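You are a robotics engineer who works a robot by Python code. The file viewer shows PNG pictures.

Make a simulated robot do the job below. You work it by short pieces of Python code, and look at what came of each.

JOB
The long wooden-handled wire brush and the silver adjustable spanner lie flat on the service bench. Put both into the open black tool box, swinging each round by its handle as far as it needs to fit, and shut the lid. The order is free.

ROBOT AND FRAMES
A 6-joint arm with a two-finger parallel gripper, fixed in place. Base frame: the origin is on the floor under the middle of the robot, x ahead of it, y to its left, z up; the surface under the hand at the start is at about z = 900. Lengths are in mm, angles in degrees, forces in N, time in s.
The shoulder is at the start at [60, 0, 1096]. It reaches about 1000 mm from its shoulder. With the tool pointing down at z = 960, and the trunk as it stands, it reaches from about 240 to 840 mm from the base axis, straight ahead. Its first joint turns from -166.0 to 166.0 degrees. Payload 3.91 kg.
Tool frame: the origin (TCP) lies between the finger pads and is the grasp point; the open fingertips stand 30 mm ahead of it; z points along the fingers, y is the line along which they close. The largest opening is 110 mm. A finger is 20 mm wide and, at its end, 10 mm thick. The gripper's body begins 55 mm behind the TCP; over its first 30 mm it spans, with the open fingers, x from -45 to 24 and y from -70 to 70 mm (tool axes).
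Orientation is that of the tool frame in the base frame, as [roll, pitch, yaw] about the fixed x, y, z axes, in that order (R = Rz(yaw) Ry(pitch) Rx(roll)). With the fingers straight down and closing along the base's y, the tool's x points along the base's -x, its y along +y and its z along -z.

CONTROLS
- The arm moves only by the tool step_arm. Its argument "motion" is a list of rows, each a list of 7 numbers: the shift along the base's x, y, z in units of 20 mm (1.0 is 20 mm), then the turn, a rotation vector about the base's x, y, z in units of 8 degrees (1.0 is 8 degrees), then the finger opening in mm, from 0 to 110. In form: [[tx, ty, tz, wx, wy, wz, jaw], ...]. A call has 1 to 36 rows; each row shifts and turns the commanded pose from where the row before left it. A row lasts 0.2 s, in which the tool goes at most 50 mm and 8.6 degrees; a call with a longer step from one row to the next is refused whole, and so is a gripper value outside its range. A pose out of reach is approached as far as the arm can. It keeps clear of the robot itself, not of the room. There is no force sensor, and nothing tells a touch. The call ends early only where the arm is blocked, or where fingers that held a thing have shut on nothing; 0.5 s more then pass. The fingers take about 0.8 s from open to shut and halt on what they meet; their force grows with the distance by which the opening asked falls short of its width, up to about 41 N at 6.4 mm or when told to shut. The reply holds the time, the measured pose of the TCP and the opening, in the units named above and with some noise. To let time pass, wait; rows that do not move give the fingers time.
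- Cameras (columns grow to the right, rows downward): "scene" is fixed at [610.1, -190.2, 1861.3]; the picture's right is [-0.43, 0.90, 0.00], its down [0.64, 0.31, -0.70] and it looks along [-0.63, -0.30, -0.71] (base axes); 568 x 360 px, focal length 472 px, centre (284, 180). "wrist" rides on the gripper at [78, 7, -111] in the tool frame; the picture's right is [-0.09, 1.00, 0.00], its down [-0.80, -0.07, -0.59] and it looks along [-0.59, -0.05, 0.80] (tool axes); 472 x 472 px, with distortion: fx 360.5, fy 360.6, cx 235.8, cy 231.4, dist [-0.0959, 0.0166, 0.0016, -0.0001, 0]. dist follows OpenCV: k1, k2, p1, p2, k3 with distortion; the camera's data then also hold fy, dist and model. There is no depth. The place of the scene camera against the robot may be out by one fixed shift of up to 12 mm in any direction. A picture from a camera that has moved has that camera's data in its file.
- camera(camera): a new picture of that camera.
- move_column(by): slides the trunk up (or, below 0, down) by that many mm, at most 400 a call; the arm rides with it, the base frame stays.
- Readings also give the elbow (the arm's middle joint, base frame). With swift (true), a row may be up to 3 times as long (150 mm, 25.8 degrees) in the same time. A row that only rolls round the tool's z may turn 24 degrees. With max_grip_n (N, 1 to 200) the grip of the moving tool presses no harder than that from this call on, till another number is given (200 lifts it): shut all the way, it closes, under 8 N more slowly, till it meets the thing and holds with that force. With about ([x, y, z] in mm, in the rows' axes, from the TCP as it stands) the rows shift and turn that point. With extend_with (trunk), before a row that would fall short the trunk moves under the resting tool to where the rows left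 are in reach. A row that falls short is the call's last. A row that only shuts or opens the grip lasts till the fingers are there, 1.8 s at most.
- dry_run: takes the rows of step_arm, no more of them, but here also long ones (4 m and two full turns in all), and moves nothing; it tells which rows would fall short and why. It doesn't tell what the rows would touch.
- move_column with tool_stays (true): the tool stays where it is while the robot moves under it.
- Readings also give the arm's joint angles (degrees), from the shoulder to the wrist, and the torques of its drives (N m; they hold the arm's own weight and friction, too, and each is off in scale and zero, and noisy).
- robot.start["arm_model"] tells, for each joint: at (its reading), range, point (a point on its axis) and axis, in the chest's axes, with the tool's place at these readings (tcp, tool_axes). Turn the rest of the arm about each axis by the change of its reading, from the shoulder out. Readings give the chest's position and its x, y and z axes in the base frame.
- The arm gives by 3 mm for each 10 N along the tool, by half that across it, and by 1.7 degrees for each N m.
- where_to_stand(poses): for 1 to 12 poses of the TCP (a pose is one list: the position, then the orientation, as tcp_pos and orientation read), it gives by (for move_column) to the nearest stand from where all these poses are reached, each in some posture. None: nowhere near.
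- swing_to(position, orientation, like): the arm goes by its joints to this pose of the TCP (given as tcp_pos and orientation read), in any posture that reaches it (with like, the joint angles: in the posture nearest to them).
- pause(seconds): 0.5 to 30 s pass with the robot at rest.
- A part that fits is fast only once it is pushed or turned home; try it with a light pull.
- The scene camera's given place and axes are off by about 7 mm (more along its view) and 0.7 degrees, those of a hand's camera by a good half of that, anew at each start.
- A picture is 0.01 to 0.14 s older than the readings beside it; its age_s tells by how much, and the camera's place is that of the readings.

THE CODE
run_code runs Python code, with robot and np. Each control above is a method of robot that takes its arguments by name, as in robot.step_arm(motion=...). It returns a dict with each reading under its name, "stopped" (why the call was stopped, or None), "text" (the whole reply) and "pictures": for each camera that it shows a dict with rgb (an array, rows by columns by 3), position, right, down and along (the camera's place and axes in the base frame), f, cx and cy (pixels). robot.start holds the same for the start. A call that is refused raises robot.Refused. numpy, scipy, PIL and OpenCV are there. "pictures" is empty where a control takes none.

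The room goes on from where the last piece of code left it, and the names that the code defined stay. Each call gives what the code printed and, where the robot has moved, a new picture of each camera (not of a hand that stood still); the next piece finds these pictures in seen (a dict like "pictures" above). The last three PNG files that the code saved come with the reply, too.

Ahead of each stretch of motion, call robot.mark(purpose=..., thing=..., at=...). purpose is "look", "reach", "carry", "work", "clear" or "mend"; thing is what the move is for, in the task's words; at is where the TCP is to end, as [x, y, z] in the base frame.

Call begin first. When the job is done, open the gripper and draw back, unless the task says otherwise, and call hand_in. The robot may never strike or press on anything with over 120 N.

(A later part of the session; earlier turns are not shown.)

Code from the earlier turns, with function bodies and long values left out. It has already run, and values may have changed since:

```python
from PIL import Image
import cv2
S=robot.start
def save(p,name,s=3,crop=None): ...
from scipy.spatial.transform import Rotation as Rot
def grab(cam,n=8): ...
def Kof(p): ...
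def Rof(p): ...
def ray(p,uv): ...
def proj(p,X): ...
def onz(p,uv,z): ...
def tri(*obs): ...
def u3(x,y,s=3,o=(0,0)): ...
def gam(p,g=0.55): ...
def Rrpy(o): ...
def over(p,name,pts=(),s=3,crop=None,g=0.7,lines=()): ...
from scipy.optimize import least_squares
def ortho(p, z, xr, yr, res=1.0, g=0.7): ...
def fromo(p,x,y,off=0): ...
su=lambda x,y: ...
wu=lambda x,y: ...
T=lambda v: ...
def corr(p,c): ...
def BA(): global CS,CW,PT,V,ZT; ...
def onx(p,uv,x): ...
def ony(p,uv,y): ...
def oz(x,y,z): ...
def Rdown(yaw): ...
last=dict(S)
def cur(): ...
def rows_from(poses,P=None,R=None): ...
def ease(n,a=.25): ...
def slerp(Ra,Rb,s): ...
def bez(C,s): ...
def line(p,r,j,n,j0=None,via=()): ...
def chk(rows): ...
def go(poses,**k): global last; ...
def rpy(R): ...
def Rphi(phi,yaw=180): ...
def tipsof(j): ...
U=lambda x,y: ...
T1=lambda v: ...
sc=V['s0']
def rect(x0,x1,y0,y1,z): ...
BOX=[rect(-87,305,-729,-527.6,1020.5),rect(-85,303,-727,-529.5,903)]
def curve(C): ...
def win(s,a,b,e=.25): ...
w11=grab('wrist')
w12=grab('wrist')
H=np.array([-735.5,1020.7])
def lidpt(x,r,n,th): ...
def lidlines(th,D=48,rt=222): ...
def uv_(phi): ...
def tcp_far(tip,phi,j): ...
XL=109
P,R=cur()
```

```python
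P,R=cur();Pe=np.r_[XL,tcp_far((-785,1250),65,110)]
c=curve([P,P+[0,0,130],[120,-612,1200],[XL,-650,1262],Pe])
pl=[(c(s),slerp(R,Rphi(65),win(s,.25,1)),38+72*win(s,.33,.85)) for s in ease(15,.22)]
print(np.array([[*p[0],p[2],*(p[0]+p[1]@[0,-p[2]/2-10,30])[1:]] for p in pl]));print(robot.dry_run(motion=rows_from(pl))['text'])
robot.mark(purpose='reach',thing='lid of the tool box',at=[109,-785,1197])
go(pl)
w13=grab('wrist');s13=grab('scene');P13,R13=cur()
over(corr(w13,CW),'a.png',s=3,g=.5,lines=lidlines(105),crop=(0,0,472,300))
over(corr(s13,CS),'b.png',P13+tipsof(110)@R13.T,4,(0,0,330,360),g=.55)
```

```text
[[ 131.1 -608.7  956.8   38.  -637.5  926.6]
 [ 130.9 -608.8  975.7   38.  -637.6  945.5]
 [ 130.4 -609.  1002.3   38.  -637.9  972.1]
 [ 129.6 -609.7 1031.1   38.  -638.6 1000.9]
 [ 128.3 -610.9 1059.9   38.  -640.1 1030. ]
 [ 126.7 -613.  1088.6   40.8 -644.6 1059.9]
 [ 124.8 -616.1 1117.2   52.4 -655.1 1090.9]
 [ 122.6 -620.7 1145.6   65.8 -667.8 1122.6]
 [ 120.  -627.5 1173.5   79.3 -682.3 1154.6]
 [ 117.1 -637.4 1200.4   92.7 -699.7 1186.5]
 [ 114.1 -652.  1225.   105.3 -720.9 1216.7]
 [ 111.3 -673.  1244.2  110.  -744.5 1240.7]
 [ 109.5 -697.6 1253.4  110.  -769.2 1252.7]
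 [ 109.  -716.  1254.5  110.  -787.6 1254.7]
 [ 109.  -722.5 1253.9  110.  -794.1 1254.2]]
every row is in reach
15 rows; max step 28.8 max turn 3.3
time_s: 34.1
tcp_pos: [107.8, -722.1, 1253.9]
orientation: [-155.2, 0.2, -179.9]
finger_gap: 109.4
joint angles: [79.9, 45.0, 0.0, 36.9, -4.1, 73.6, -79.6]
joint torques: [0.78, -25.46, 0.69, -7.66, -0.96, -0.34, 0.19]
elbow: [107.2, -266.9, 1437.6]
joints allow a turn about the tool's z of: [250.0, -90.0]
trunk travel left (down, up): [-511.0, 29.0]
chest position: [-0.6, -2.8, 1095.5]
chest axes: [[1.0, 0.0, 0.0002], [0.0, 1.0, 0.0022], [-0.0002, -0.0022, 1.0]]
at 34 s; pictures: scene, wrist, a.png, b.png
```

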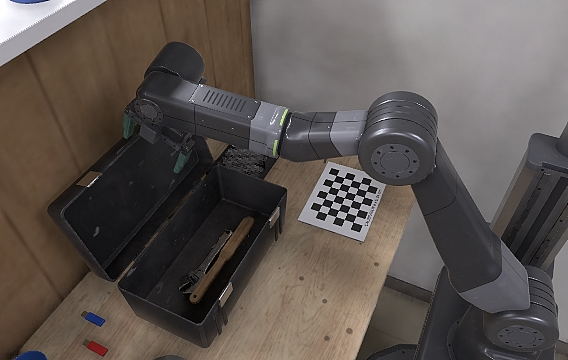

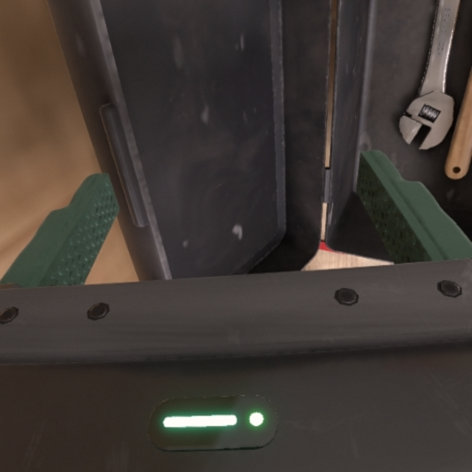

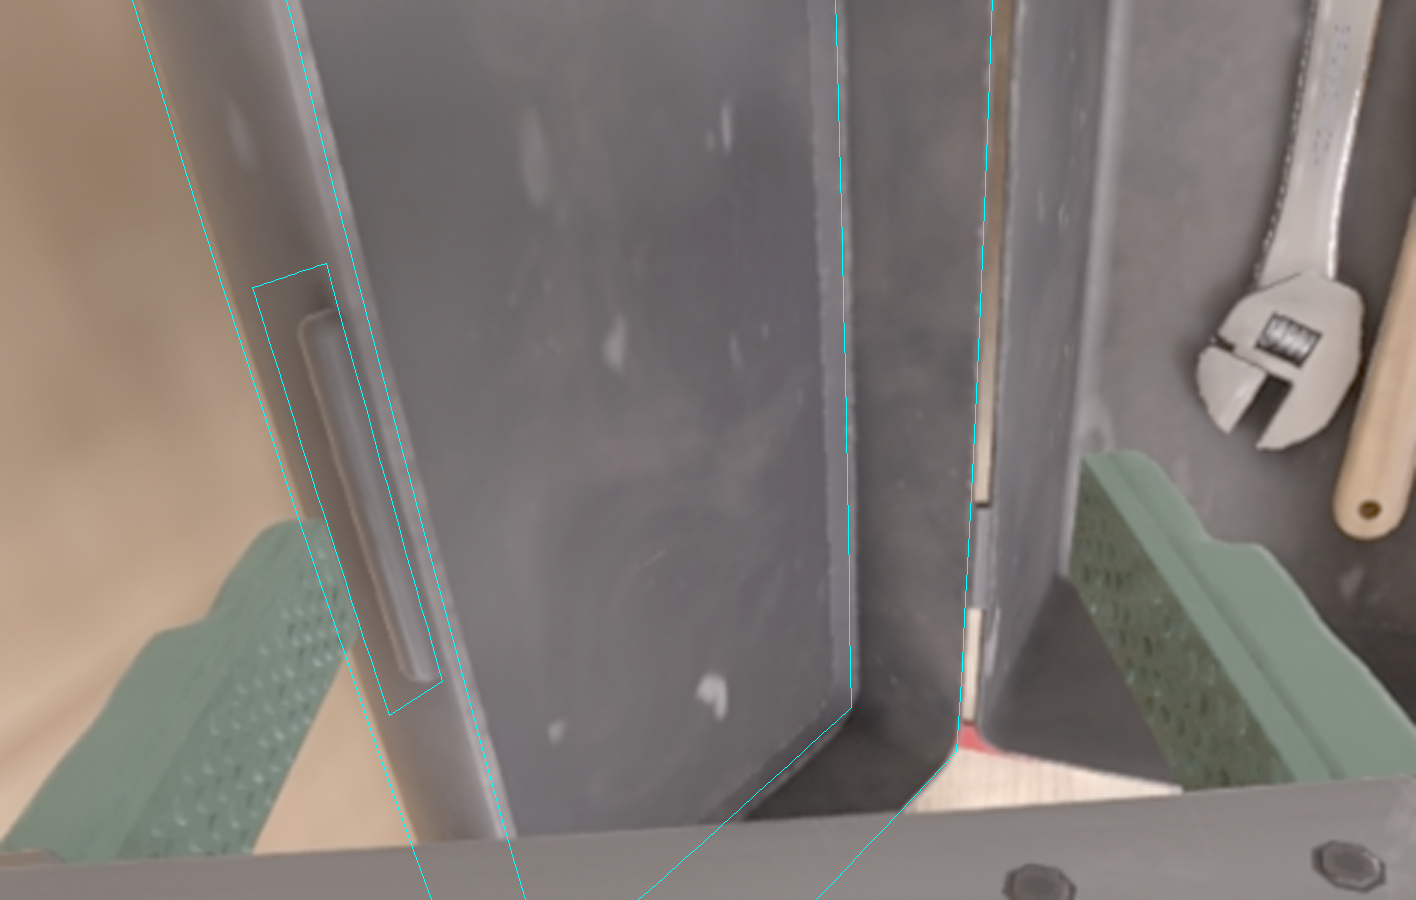

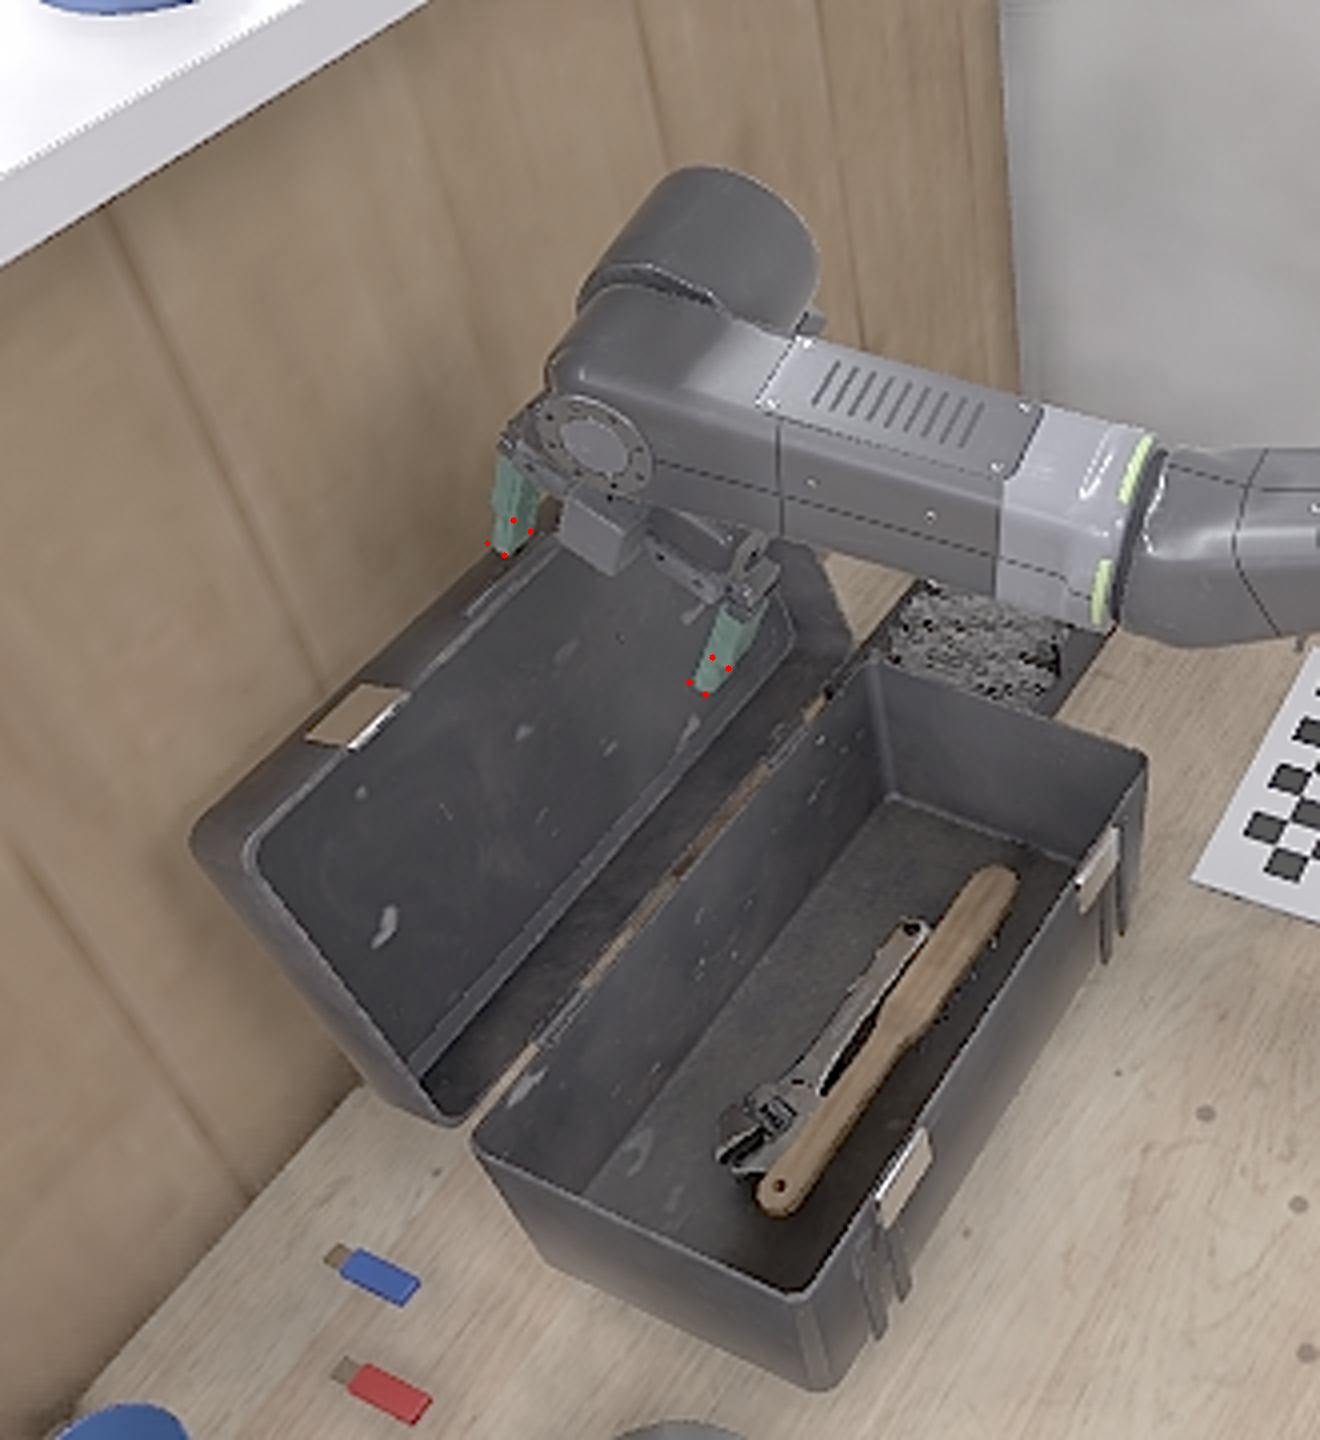

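```python
w=corr(w13,CW)
def tolid(X,th=105):
    t=np.radians(th);d=X[1:]-H;return np.array([X[0],d@[np.cos(t),np.sin(t)],d@[-np.sin(t),np.cos(t)]])
s10=lambda x,y:u3(x,y,10,(40,85))
for n,a,b in [('big',su(333,757),(712,693)),('small',su(302,591),(556,731)),('mid',su(505,514),(615,345)),('smear',su(555,415),(535,160)),('tab+',s10(768,685),(413,677)),('tab-',s10(975,485),(310,325)),('tab+ base',s10(785,700),(432,680)),('tab- base',s10(997,495),(335,312)),('wallspot',s10(1012,420),(238,135)),('hinge',su(520,905),(978,607)),('hinge',su(578,835),(983,506))]:
    X,e=tri((sc,a),(w,U(*b)));print(n,X,tolid(X),e)
def edge2d(p,u): o,d=ray(p,u);return o[1:],d[1:]/np.linalg.norm(d[1:])
def inter(a,b):
    t=np.linalg.solve(np.c_[a[1],-b[1]],b[0]-a[0]);return a[0]+t[0]*a[1]
for n,u in [('sil',(215,250)),('rim',(365,250)),('tab front',(382,490)),('tab tip',(357,490)),('tab back',(345,490))]:
    o,d=edge2d(w,U(*u));print(n,np.degrees(np.arctan2(-d[1],-d[0])).round(1),[tolid(np.r_[0,o+d*t])[1:] for t in (170,185,200,215,230)])
over(w,'a.png',s=8,g=.5,crop=(50,70,200,260))
```

```text
big [ 246.8 -806.4 1091.4] [246.8  86.6  50.2] [0.0, 0.0]
small [ 217.8 -822.8 1156.6] [217.8 153.8  49.2] [0.2, 0.2]
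mid [ 120.4 -811.5 1113.8] [120.4 109.6  49.3] [0.0, 0.0]
smear [  72.2 -816.5 1129.6] [ 72.2 126.1  50.1] [0.5, 0.5]
tab+ [ 143.  -794.7 1228. ] [143.  215.6   3.5] [0.5, 0.5]
tab- [  76.6 -795.2 1227.7] [ 76.6 215.5   4.1] [0.1, 0.1]
tab+ base [ 143.7 -790.8 1226.6] [143.7 213.2   0.2] [1.1, 1.1]
tab- base [  75.2 -791.5 1225.5] [ 75.2 212.3   1. ] [0.2, 0.2]
wallspot [  50. -808. 1220.] [ 50.  211.3  18.4] [0.4, 0.4]
hinge [ 241.4 -734.3 1022.4] [241.4   1.3  -1.6] [0.8, 0.8]
hinge [ 201.5 -734.5 1022.6] [201.5   1.5  -1.5] [0.6, 0.6]
sil 40.1 [array([227.2,   3. ]), array([220.9,  16.5]), array([214.5,  30.1]), array([208.2,  43.7]), array([201.8,  57.3])]
rim 46.9 [array([209.5,  -6.7]), array([201.6,   6.1]), array([193.7,  18.8]), array([185.8,  31.6]), array([177.8,  44.3])]
tab front 44.6 [array([215.4,  -3.2]), array([208. ,   9.9]), array([200.6,  22.9]), array([193.2,  36. ]), array([185.8,  49. ])]
tab tip 43.3 [array([218.7,  -1.3]), array([211.6,  11.9]), array([204.5,  25.1]), array([197.4,  38.3]), array([190.3,  51.5])]
tab back 42.7 [array([220.3,  -0.5]), array([213.3,  12.8]), array([206.4,  26.1]), array([199.4,  39.4]), array([192.5,  52.7])]
at 34 s; pictures: a.png
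```

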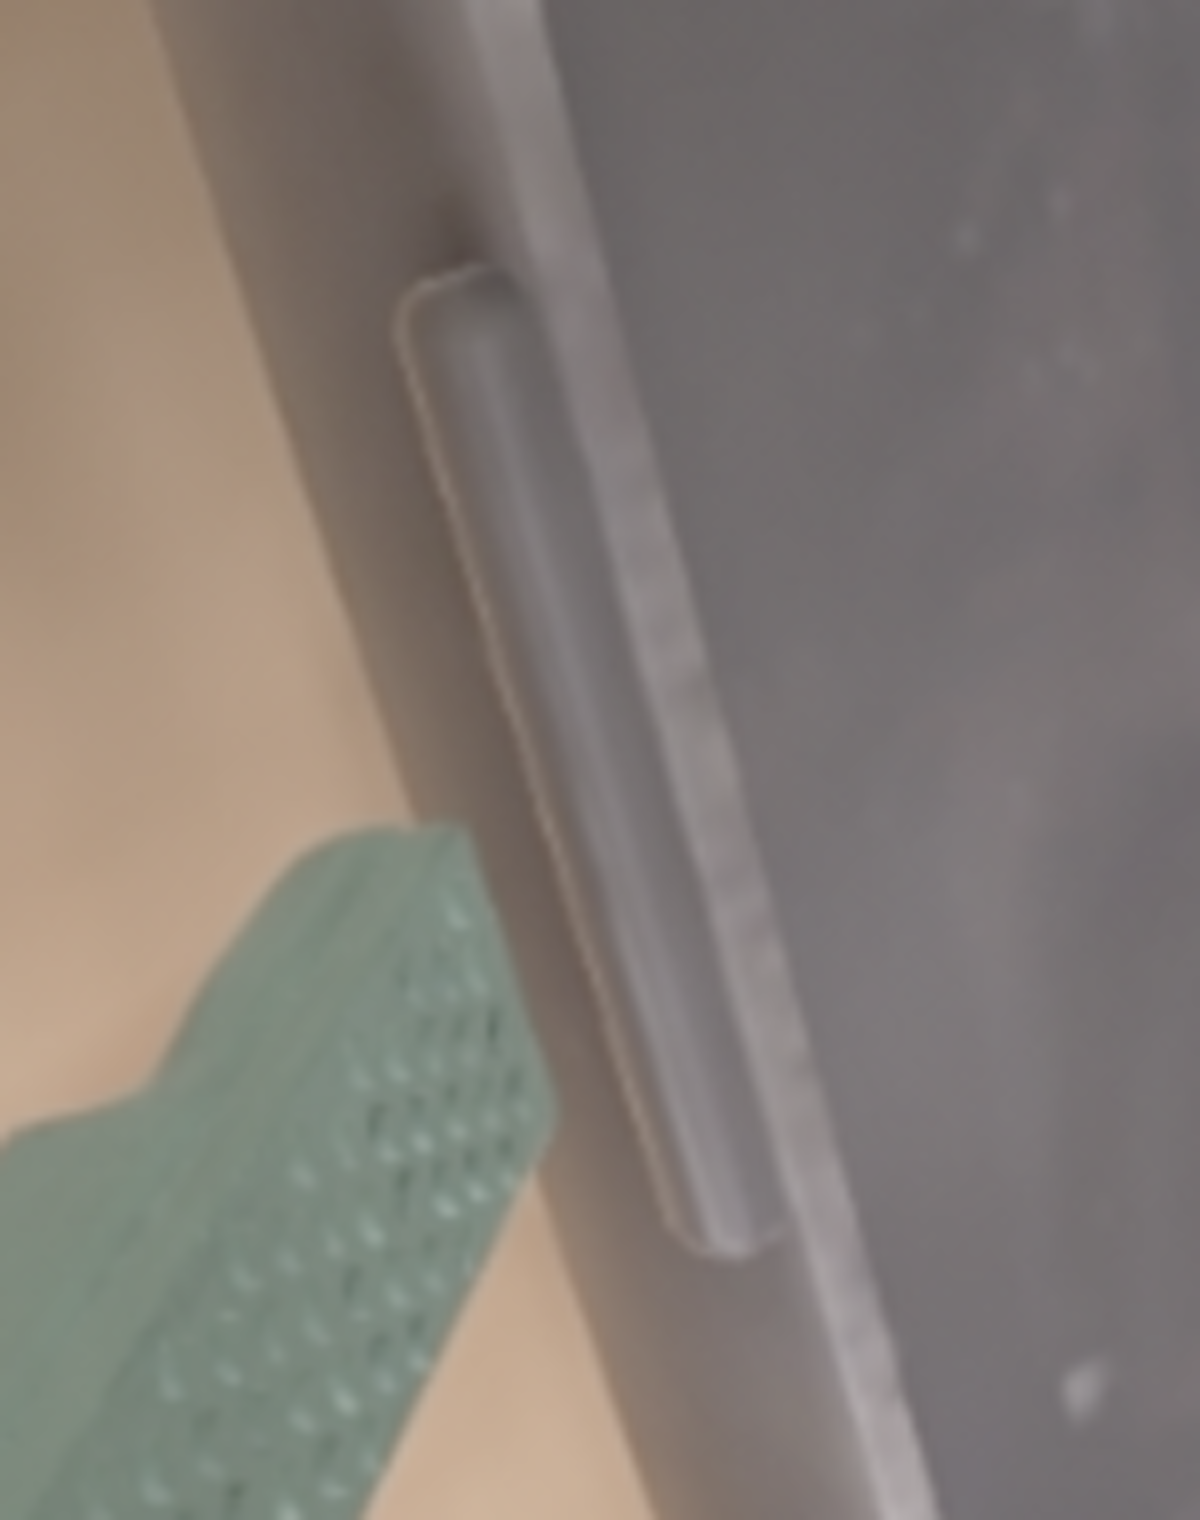

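```python
from PIL import ImageDraw
LP=np.array([(206,0),(209.5,0),(217,1),(217,7),(209.5,7),(209.5,47),(205,53),(100,53)])
LD=np.vstack([np.linspace(a,b,60) for a,b in zip(LP[:-1],LP[1:])])
def L2(P,th): t=np.radians(th);return H+np.asarray(P)@np.array([[np.cos(t),np.sin(t)],[-np.sin(t),np.cos(t)]])
def phi_of(th): return np.interp(th,[0,80,95,105],[28,61,64.5,65])
def jaw_of(th): return np.interp(th,[0,20,42,88,105],[84,73,62,62,88])
def cage(th,extra=0):
    phi=phi_of(th);u,v=uv_(phi);X=L2(LD,th);j=jaw_of(th)
    ua,ub=L2((206,50),th)@u,L2((206,0),th)@u
    ut=(ua+ub)/2-np.hypot((ua-ub)/2,4)-20
    m=X@u>=ut;vf,vn=(X[m]@v).max(),(X[m]@v).min();sl=j-(vf-vn)
    f=np.interp(th,[55,85],[1,0])
    vc=vf+extra+f*sl-j/2
    return (np.r_[XL,(ut+30)*u+vc*v],Rphi(phi),j),sl
def draw(items,name):
    im=Image.new('RGB',(1500,1200),'white');d=ImageDraw.Draw(im);f=lambda P:[((p[0]+910)*3,(1360-p[1])*3) for p in P]
    d.line(f([(-892,900),(-892,1400)]),'brown',3);d.polygon(f([(-529.5,900),(-529.5,1020.7),(-526,1020.7),(-526,900)]),fill='black');d.line(f([(-729,900),(-729,1020.7)]),'black',8)
    for (p,r,j),th,col in items:
        if th is not None:d.line(f(L2(np.vstack([[(206,49)],LP,[(7,53),(7,0)]]),th)),col,2)
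        for sg in(-1,1):
            Q=np.array([[0,sg*(j/2+a),b] for a,b in[(0,30),(10,30),(10,0),(15,0),(15,-55),(0,-55),(0,30)]]);d.line(f((p+Q@r.T)[:,1:]),col,1)
        Q=np.array([[0,-70,-55],[0,70,-55]]);d.line(f((p+Q@r.T)[:,1:]),col,1)
    im.save(name)
hook,_=cage(105,6);u,v=uv_(65);tipE=hook[0][1:]+hook[2]/2*v-30*u
P,R=cur();tip0=P[1:]+55*v-30*u
ct=curve([np.r_[XL,tip0],[XL,-822,1252],[XL,-836,1236],np.r_[XL,tipE]])
plh=[]
for s in ease(7,.3):
    j=110-22*min(1,s/.7);plh.append((np.r_[XL,tcp_far(ct(s)[1:],65,j)],Rphi(65),j))
print('min tip clearance',min(np.linalg.norm(L2(LD,105)-ct(s)[1:],axis=1).min() for s in np.linspace(0,1,100)))
for th in range(105,0,-10): print(th,cage(th)[0][0],round(phi_of(th)),round(jaw_of(th)),round(cage(th)[1],1))
print(robot.dry_run(motion=rows_from(plh+[cage(t)[0] for t in np.linspace(105,6,25)]))['text'])
draw([(hook,105,'red')]+[(cage(t)[0],t,c) for t,c in[(75,'green'),(50,'blue'),(28,'orange'),(7,'purple')]],'a.png')
```

```text
min tip clearance 6.929555293333403
105 [ 109.  -794.7 1197.5] 65 88 48.0
95 [ 109.  -768.3 1215.3] 64 73 27.5
85 [ 109.  -737.7 1225.1] 62 62 13.5
75 [ 109.  -704.8 1227.6] 59 62 11.3
65 [ 109.  -671.3 1223. ] 55 62 10.0
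55 [ 109.  -639.  1211.9] 51 62 9.2
45 [ 109.  -607.7 1192.4] 47 62 8.3
35 [ 109.  -582.6 1168.2] 42 66 8.9
25 [ 109.  -562.8 1139.6] 38 70 9.8
15 [ 109.  -548.8 1108.2] 34 76 9.8
5 [ 109.  -540.7 1075.2] 30 81 9.5
would fall short: row 27, 28, 29, 31 (row 27: the arm can't take that pose from this posture; short by 4.0 mm and 1.0 degrees; another posture of the arm reaches the last pose; with extend_with the robot looks for a place from which the rows are in reach)
at 34 s; pictures: scene, wrist, a.png
```

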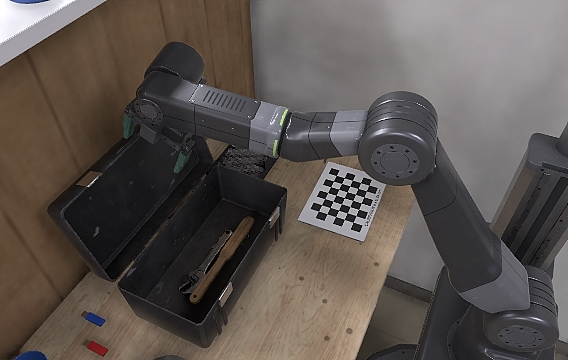

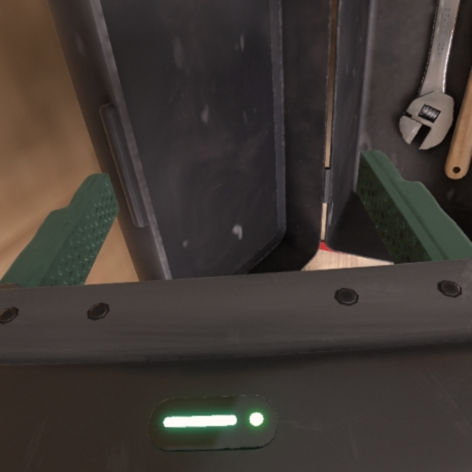

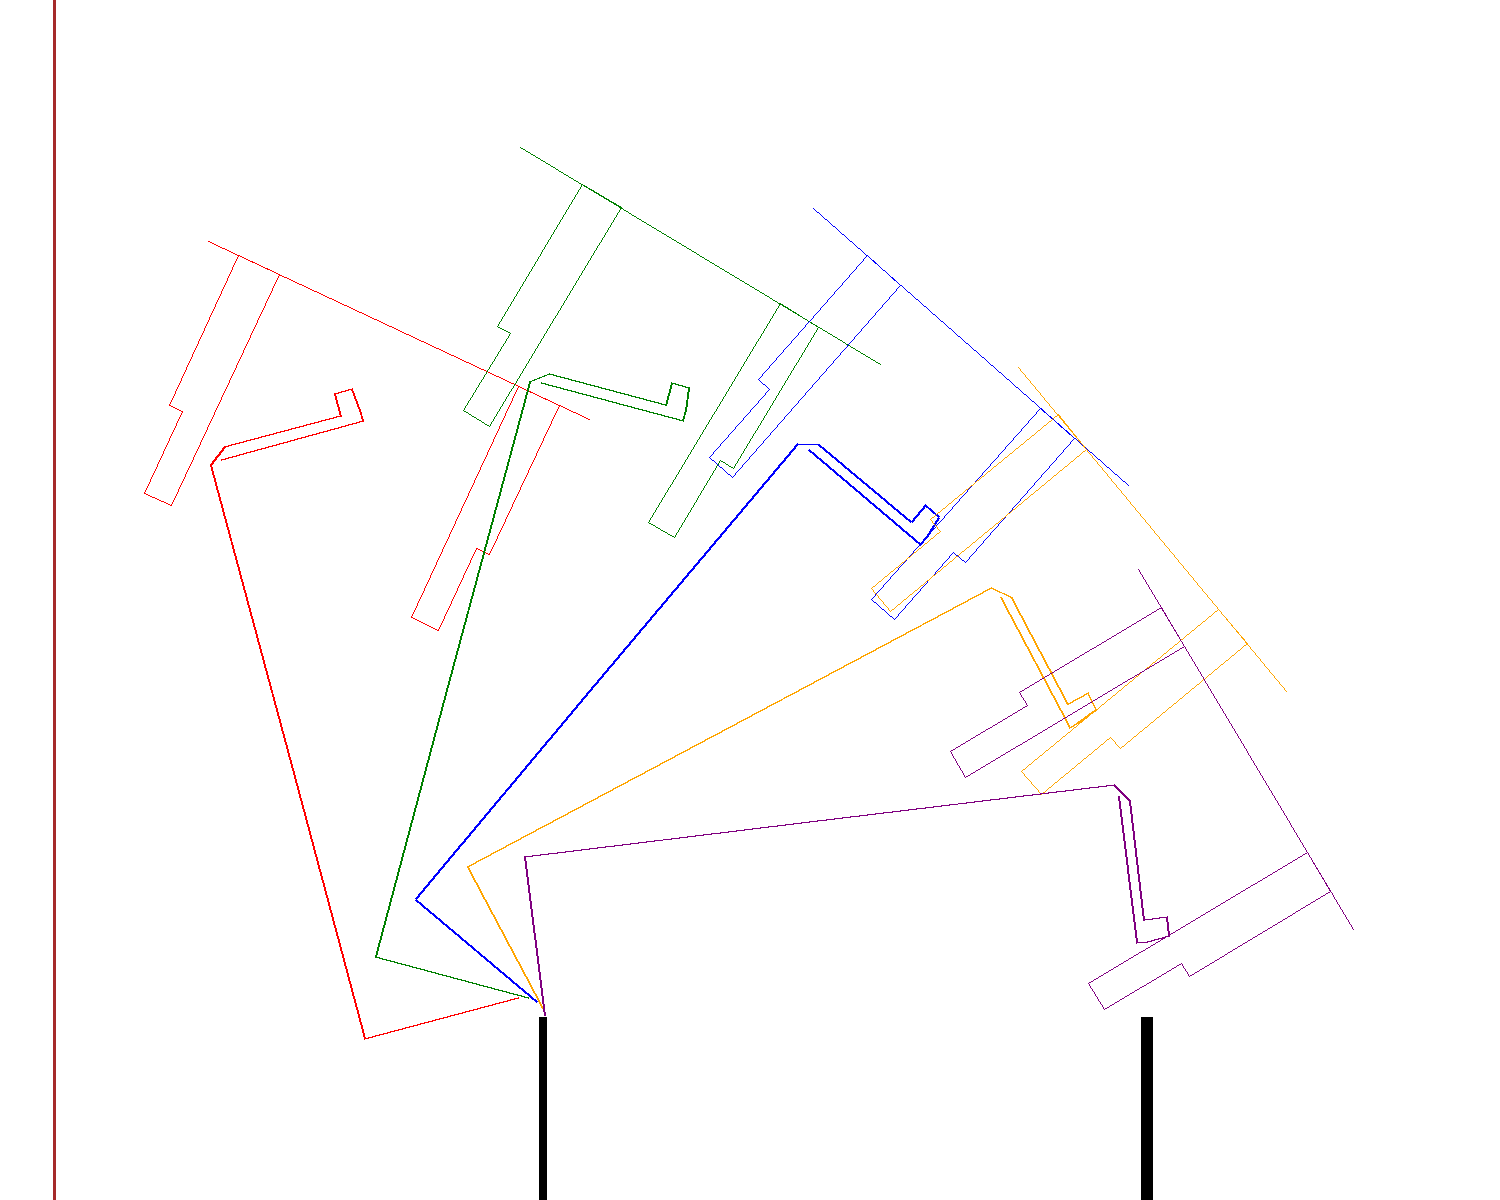

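```python
AM=S['arm_model'];CP=np.array(last['chest position']);CA=np.array(last['chest axes']).T
def fk(q,dz=0):
    p=np.array(AM['tcp']);Rr=np.array(AM['tool_axes']).T
    for i in range(6,-1,-1):
        if i==2: continue
        a=np.array(AM['axis'][i]);a/=np.linalg.norm(a);Q=Rot.from_rotvec(a*np.radians(q[i]-AM['at'][i])).as_matrix();o=np.array(AM['point'][i]);p=o+Q@(p-o);Rr=Q@Rr
    return CP+[0,0,dz]+CA@p,CA@Rr
def ik(p,r,q0,dz=0):
    def f(q):
        a,b=fk(q,dz);return np.r_[a-p,5*np.degrees(Rot.from_matrix(b@r.T).as_rotvec()),.01*(q-q0)]
    return least_squares(f,q0).x
def inplane(pose):
    p,r,j=pose;a=np.degrees(np.arctan2(p[0]-60.2,-(p[1]+1.5)));return (p,Rot.from_euler('z',a,degrees=True).as_matrix()@r,j)
for name,fn,dz in [('as is',lambda x:x,0),('inplane',inplane,0),('trunk',lambda x:x,-200)]:
    q=np.array(last['joint angles']);print(name)
    for th in ([105,85] if dz==0 else [])+[65,45,35,30,25,20,15,7]:
        p,r,j=fn(cage(th)[0]);q=ik(p,r,q,dz);print(th,q)
print(robot.dry_run(motion=rows_from([inplane(x) for x in plh+[cage(t)[0] for t in np.linspace(105,6,25)]]))['text'])
```

```text
as is
105 [ 80.8  59.   -0.   20.   -4.   76.3 -80.7]
85 [ 79.9  46.4  -0.   40.   -5.1  66.2 -78.9]
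65 [ 78.3  34.   -0.   64.   -9.1  47.7 -74.3]
45 [ 76.6  25.7  -0.   86.9 -21.1  26.2 -61. ]
35 [ 77.3  24.3  -0.   98.9 -43.6  13.6 -38.5]
30 [ 82.5  24.4  -0.  105.7 -84.6   5.7  -0.5]
25 [  91.2   24.2    0.   103.4 -157.9   -1.    67.2]
20 [  91.4   24.5    0.   102.  -189.1    0.5   98.3]
15 [  91.9   25.5    0.   103.3 -199.     5.   107.9]
7 [  92.5   29.2    0.   109.1 -187.1   17.6   95.5]
inplane
105 [ 81.2  58.9  -0.   19.9  -2.3  76.3 -84.7]
85 [ 80.4  46.3   0.   39.8  -2.9  66.2 -83.7]
65 [ 79.1  33.8  -0.   63.5  -5.2  47.8 -81. ]
45 [ 77.6  25.5  -0.   85.6 -12.2  26.2 -73.3]
35 [ 77.4  23.9  -0.   96.6 -25.6  13.3 -59.7]
30 [ 81.9  24.2   0.  105.2 -69.    2.6 -18.9]
25 [ 83.3  24.2  -0.  106.8 -76.2   0.7 -12.7]
20 [  79.5   24.7    0.   100.7   26.3   -1.3 -113.1]
15 [  84.7   24.8   -0.    97.9   88.8   -0.1 -178.7]
7 [  76.    28.5   -0.   105.5   30.7  -14.9 -115.3]
trunk
65 [ 78.3  35.    0.   29.9  -6.8  80.5 -79.2]
45 [ 76.2  20.3   0.   59.8 -11.2  57.8 -73.9]
35 [ 75.2  15.5   0.   71.9 -14.9  47.  -69.6]
30 [ 74.7  13.7   0.   77.5 -17.6  41.5 -66.6]
25 [ 74.4  12.3   0.   83.  -21.   35.9 -62.9]
20 [ 74.2  11.3   0.   88.3 -25.8  30.2 -57.9]
15 [ 74.4  10.8   0.   93.5 -32.7  24.3 -50.7]
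7 [ 76.6  11.1   0.  102.2 -54.9  14.1 -28.9]
would fall short: row 27, 28, 29, 30, 31, 32 (row 27: the arm can't take that pose from this posture; short by 12.0 mm and 2.0 degrees; another posture of the arm reaches the last pose; with extend_with the robot looks for a place from which the rows are in reach)
at 34 s; pictures: scene, wrist
```

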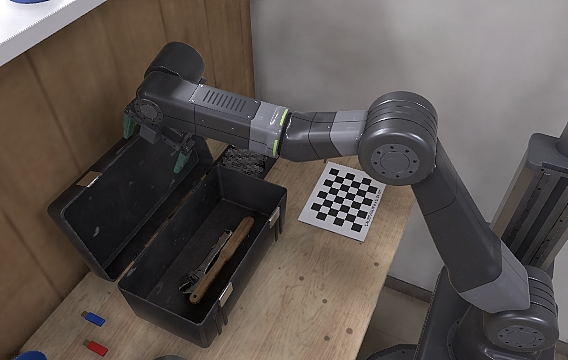

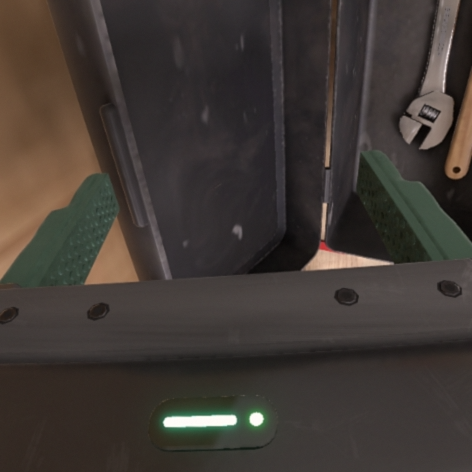

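```python
a1=np.array(AM['axis'][1]);off=-(np.array(AM['tcp'])-np.array(AM['point'][1]))@a1;print(off)
def inplane(pose,e=0,k=1):
    p,r,j=pose;dx,dy=p[0]-60.2,-(p[1]+1.5);a=np.degrees(np.arctan2(dx,dy)+np.arcsin(off/np.hypot(dx,dy)))+e
    return (p,Rot.from_euler('z',a*k,degrees=True).as_matrix()@r,j)
for dz in (0,-250):
    q=np.array(last['joint angles'])
    for th in [55,45,35,30,25,20,15,7]:
        p,r,j=inplane(cage(th)[0]);q=ik(p,r,q,dz);print(dz,th,q)
for e in (-2,-1,-.5,0,.5,1,2):
    print(e,robot.dry_run(motion=rows_from([inplane(x,e) for x in [plh[-1]]+[cage(t)[0] for t in np.linspace(105,6,30)]]))['text'])
```

```text
64.66123999999999
0 55 [ 79.8  29.    0.   73.2  -0.   38.4 -90. ]
0 45 [ 79.3  25.4   0.   83.5  -0.   27.6 -89.9]
0 35 [ 78.8  23.6   0.   92.4  -0.1  16.4 -89.9]
0 30 [ 78.6  23.4  -0.   96.4  -0.1  10.5 -89.8]
0 25 [ 78.4  23.8  -0.  100.2  -0.4   4.3 -89.6]
0 20 [ 78.2  24.6  -0.  103.3   1.   -1.7 -91. ]
0 15 [ 78.1  26.1  -0.  106.4   0.3  -8.3 -90.2]
0 7 [ 77.9  29.5  -0.  110.2   0.1 -18.9 -90.1]
-250 55 [ 79.8  28.9   0.   33.    0.   78.6 -90. ]
-250 45 [ 79.3  21.1   0.   48.8  -0.   66.6 -90. ]
-250 35 [ 78.8  15.4   0.   61.4  -0.   55.6 -90. ]
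-250 30 [ 78.6  13.1  -0.   67.1  -0.   50.1 -90. ]
-250 25 [ 78.4  11.3  -0.   72.4  -0.   44.6 -89.9]
-250 20 [ 78.2   9.8  -0.   77.3  -0.   39.  -89.9]
-250 15 [ 78.1   8.8  -0.   81.9  -0.   33.4 -89.9]
-250 7 [ 77.9   8.   -0.   88.6  -0.1  24.2 -89.9]
-2 would fall short: row 25, 26, 27, 28, 29, 30, 31 (row 25: the arm can't take that pose from this posture; short by 4.0 mm and 1.0 degrees; another posture of the arm reaches the last pose; with extend_with the robot looks for a place from which the rows are in reach)
-1 would fall short: row 26, 27, 28, 29 (row 26: the arm can't take that pose from this posture; short by 9.0 mm and 1.0 degrees; another posture of the arm reaches the last pose; with extend_with the robot looks for a place from which the rows are in reach)
-0.5 would fall short: row 26, 27 (row 26: the arm can't take that pose from this posture; short by 5.0 mm and 1.0 degrees; another posture of the arm reaches the last pose; with extend_with the robot looks for a place from which the rows are in reach)
0 every row is in reach
0.5 would fall short: row 30, 31 (row 30: joint 6 at its end (1 is at the shoulder); short by 14.0 mm and 2.0 degrees; another posture of the arm reaches the last pose; with extend_with the robot looks for a place from which the rows are in reach)
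1 would fall short: row 30, 31 (row 30: joint 6 at its end (1 is at the shoulder); short by 14.0 mm and 2.0 degrees; another posture of the arm reaches the last pose; with extend_with the robot looks for a place from which the rows are in reach)
2 would fall short: row 29, 30, 31 (row 29: joint 6 at its end (1 is at the shoulder); short by 4.0 mm and 1.0 degrees; another posture of the arm reaches the last pose; with extend_with the robot looks for a place from which the rows are in reach)
at 34 s; pictures: scene, wrist
```

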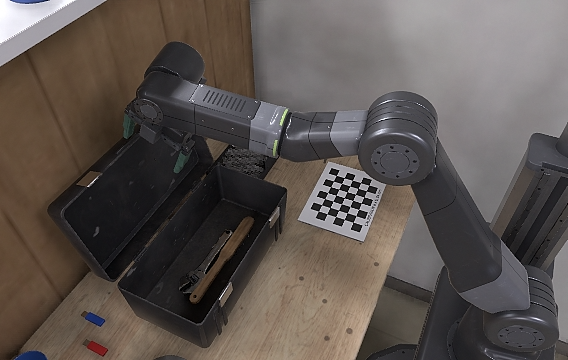

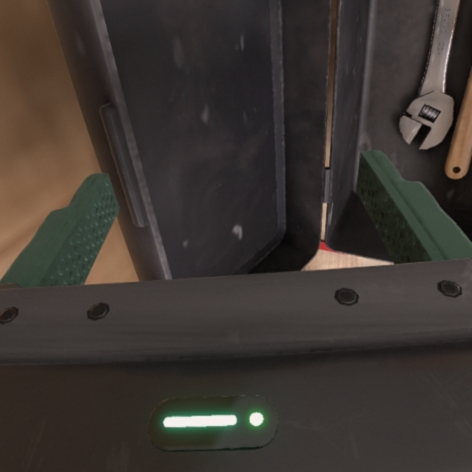

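```python
robot.mark(purpose='reach',thing='lid of the tool box',at=[float(x) for x in plh[-1][0]])
go(plh)
w14=grab('wrist');s14=grab('scene');P14,R14=cur()
over(corr(w14,CW),'a.png',s=3,g=.5,lines=lidlines(105),crop=(0,0,472,300))
over(corr(s14,CS),'b.png',P14+tipsof(88)@R14.T,4,(0,0,330,360),g=.55,lines=lidlines(105)[:1])
print(plh[-1][0])
```

```text
7 rows; max step 19.9 max turn 0.3
time_s: 36.5
tcp_pos: [109.5, -799.2, 1199.1]
orientation: [-155.0, 0.1, -179.9]
finger_gap: 87.7
joint angles: [80.8, 59.7, 0.0, 18.2, -4.0, 77.2, -80.8]
joint torques: [0.68, -29.88, 0.44, -7.9, -0.96, -0.35, 0.21]
elbow: [117.6, -343.9, 1357.0]
joints allow a turn about the tool's z of: [250.0, -90.0]
trunk travel left (down, up): [-511.0, 29.0]
chest position: [-0.5, -3.3, 1095.5]
chest axes: [[1.0, 0.0, 0.0002], [0.0, 1.0, 0.0026], [-0.0002, -0.0026, 1.0]]
[ 109.  -800.2 1200. ]
at 37 s; pictures: scene, wrist, a.png, b.png
```

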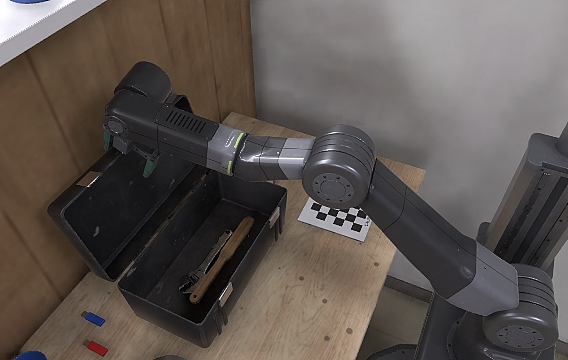

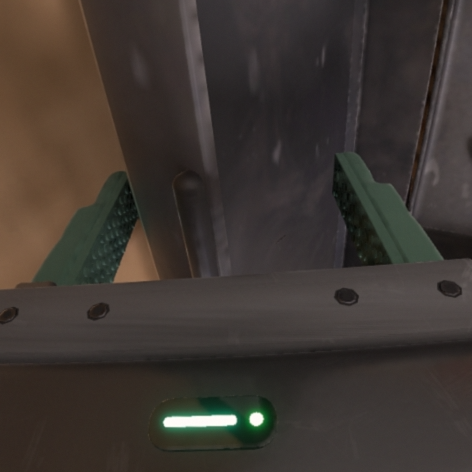

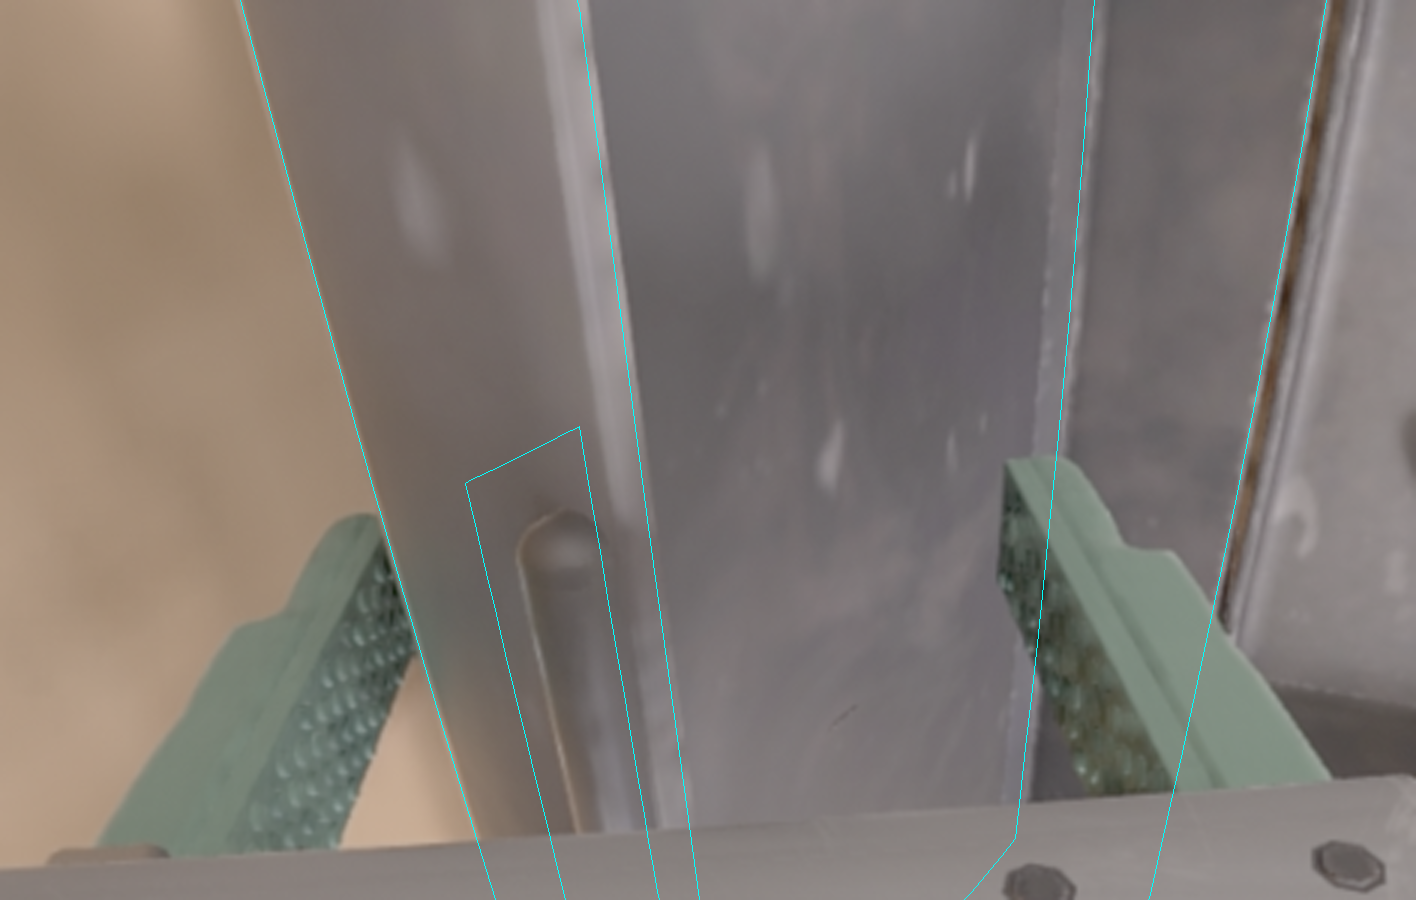

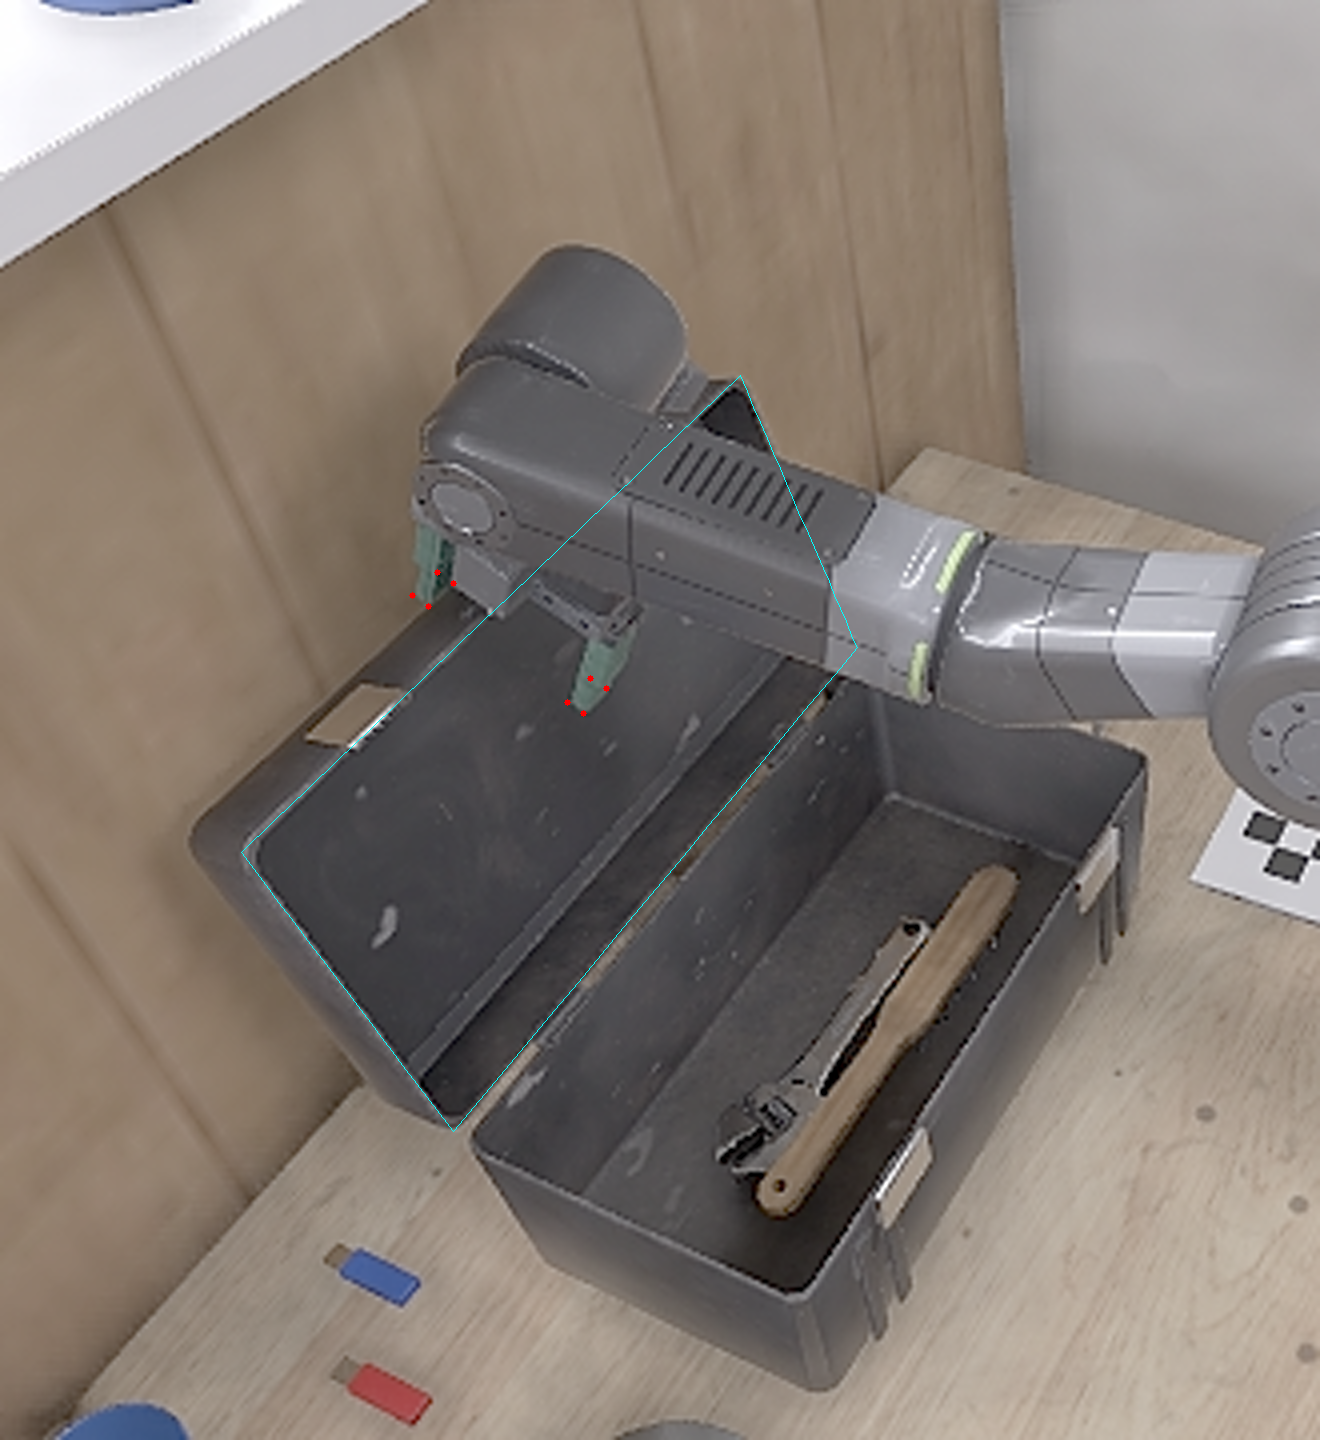

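```python
ths=105-60*ease(18,.22)
pl=[cage(105,3)[0]]+[cage(t)[0] for t in ths]
pl=[(p,r,pl[min(i+1,len(pl)-1)][2]) for i,(p,r,j) in enumerate(pl)]
print(robot.dry_run(motion=rows_from(pl))['text'])
robot.mark(purpose='work',thing='lid of the tool box',at=[109,-512,1062])
go(pl,max_grip_n=12)
w15=grab('wrist');s15=grab('scene');P15,R15=cur()
over(corr(w15,CW),'a.png',s=3,g=.5,lines=lidlines(45,rt=217),crop=(0,0,472,300))
over(corr(s15,CS),'b.png',P15+tipsof(62)@R15.T,4,(0,0,330,360),g=.55,lines=lidlines(45)[:2]+BOX[:1])
print(pl[-1][0])
```

```text
every row is in reach
19 rows; max step 14.3 max turn 1.6
time_s: 40.8
tcp_pos: [109.2, -607.0, 1192.9]
orientation: [-136.4, -0.1, 179.8]
finger_gap: 63.2
joint angles: [76.4, 25.6, 0.0, 87.3, -22.5, 25.9, -59.6]
joint torques: [0.92, -17.31, 0.35, -7.97, -0.95, -0.57, 0.14]
elbow: [92.3, -137.9, 1505.0]
joints allow a turn about the tool's z of: [230.0, -110.0]
trunk travel left (down, up): [-511.0, 29.0]
chest position: [0.2, -1.7, 1094.5]
chest axes: [[1.0, 0.0, 0.0002], [0.0, 1.0, 0.0015], [-0.0002, -0.0015, 1.0]]
[ 109.  -607.7 1192.4]
at 41 s; pictures: scene, wrist, a.png, b.png
```

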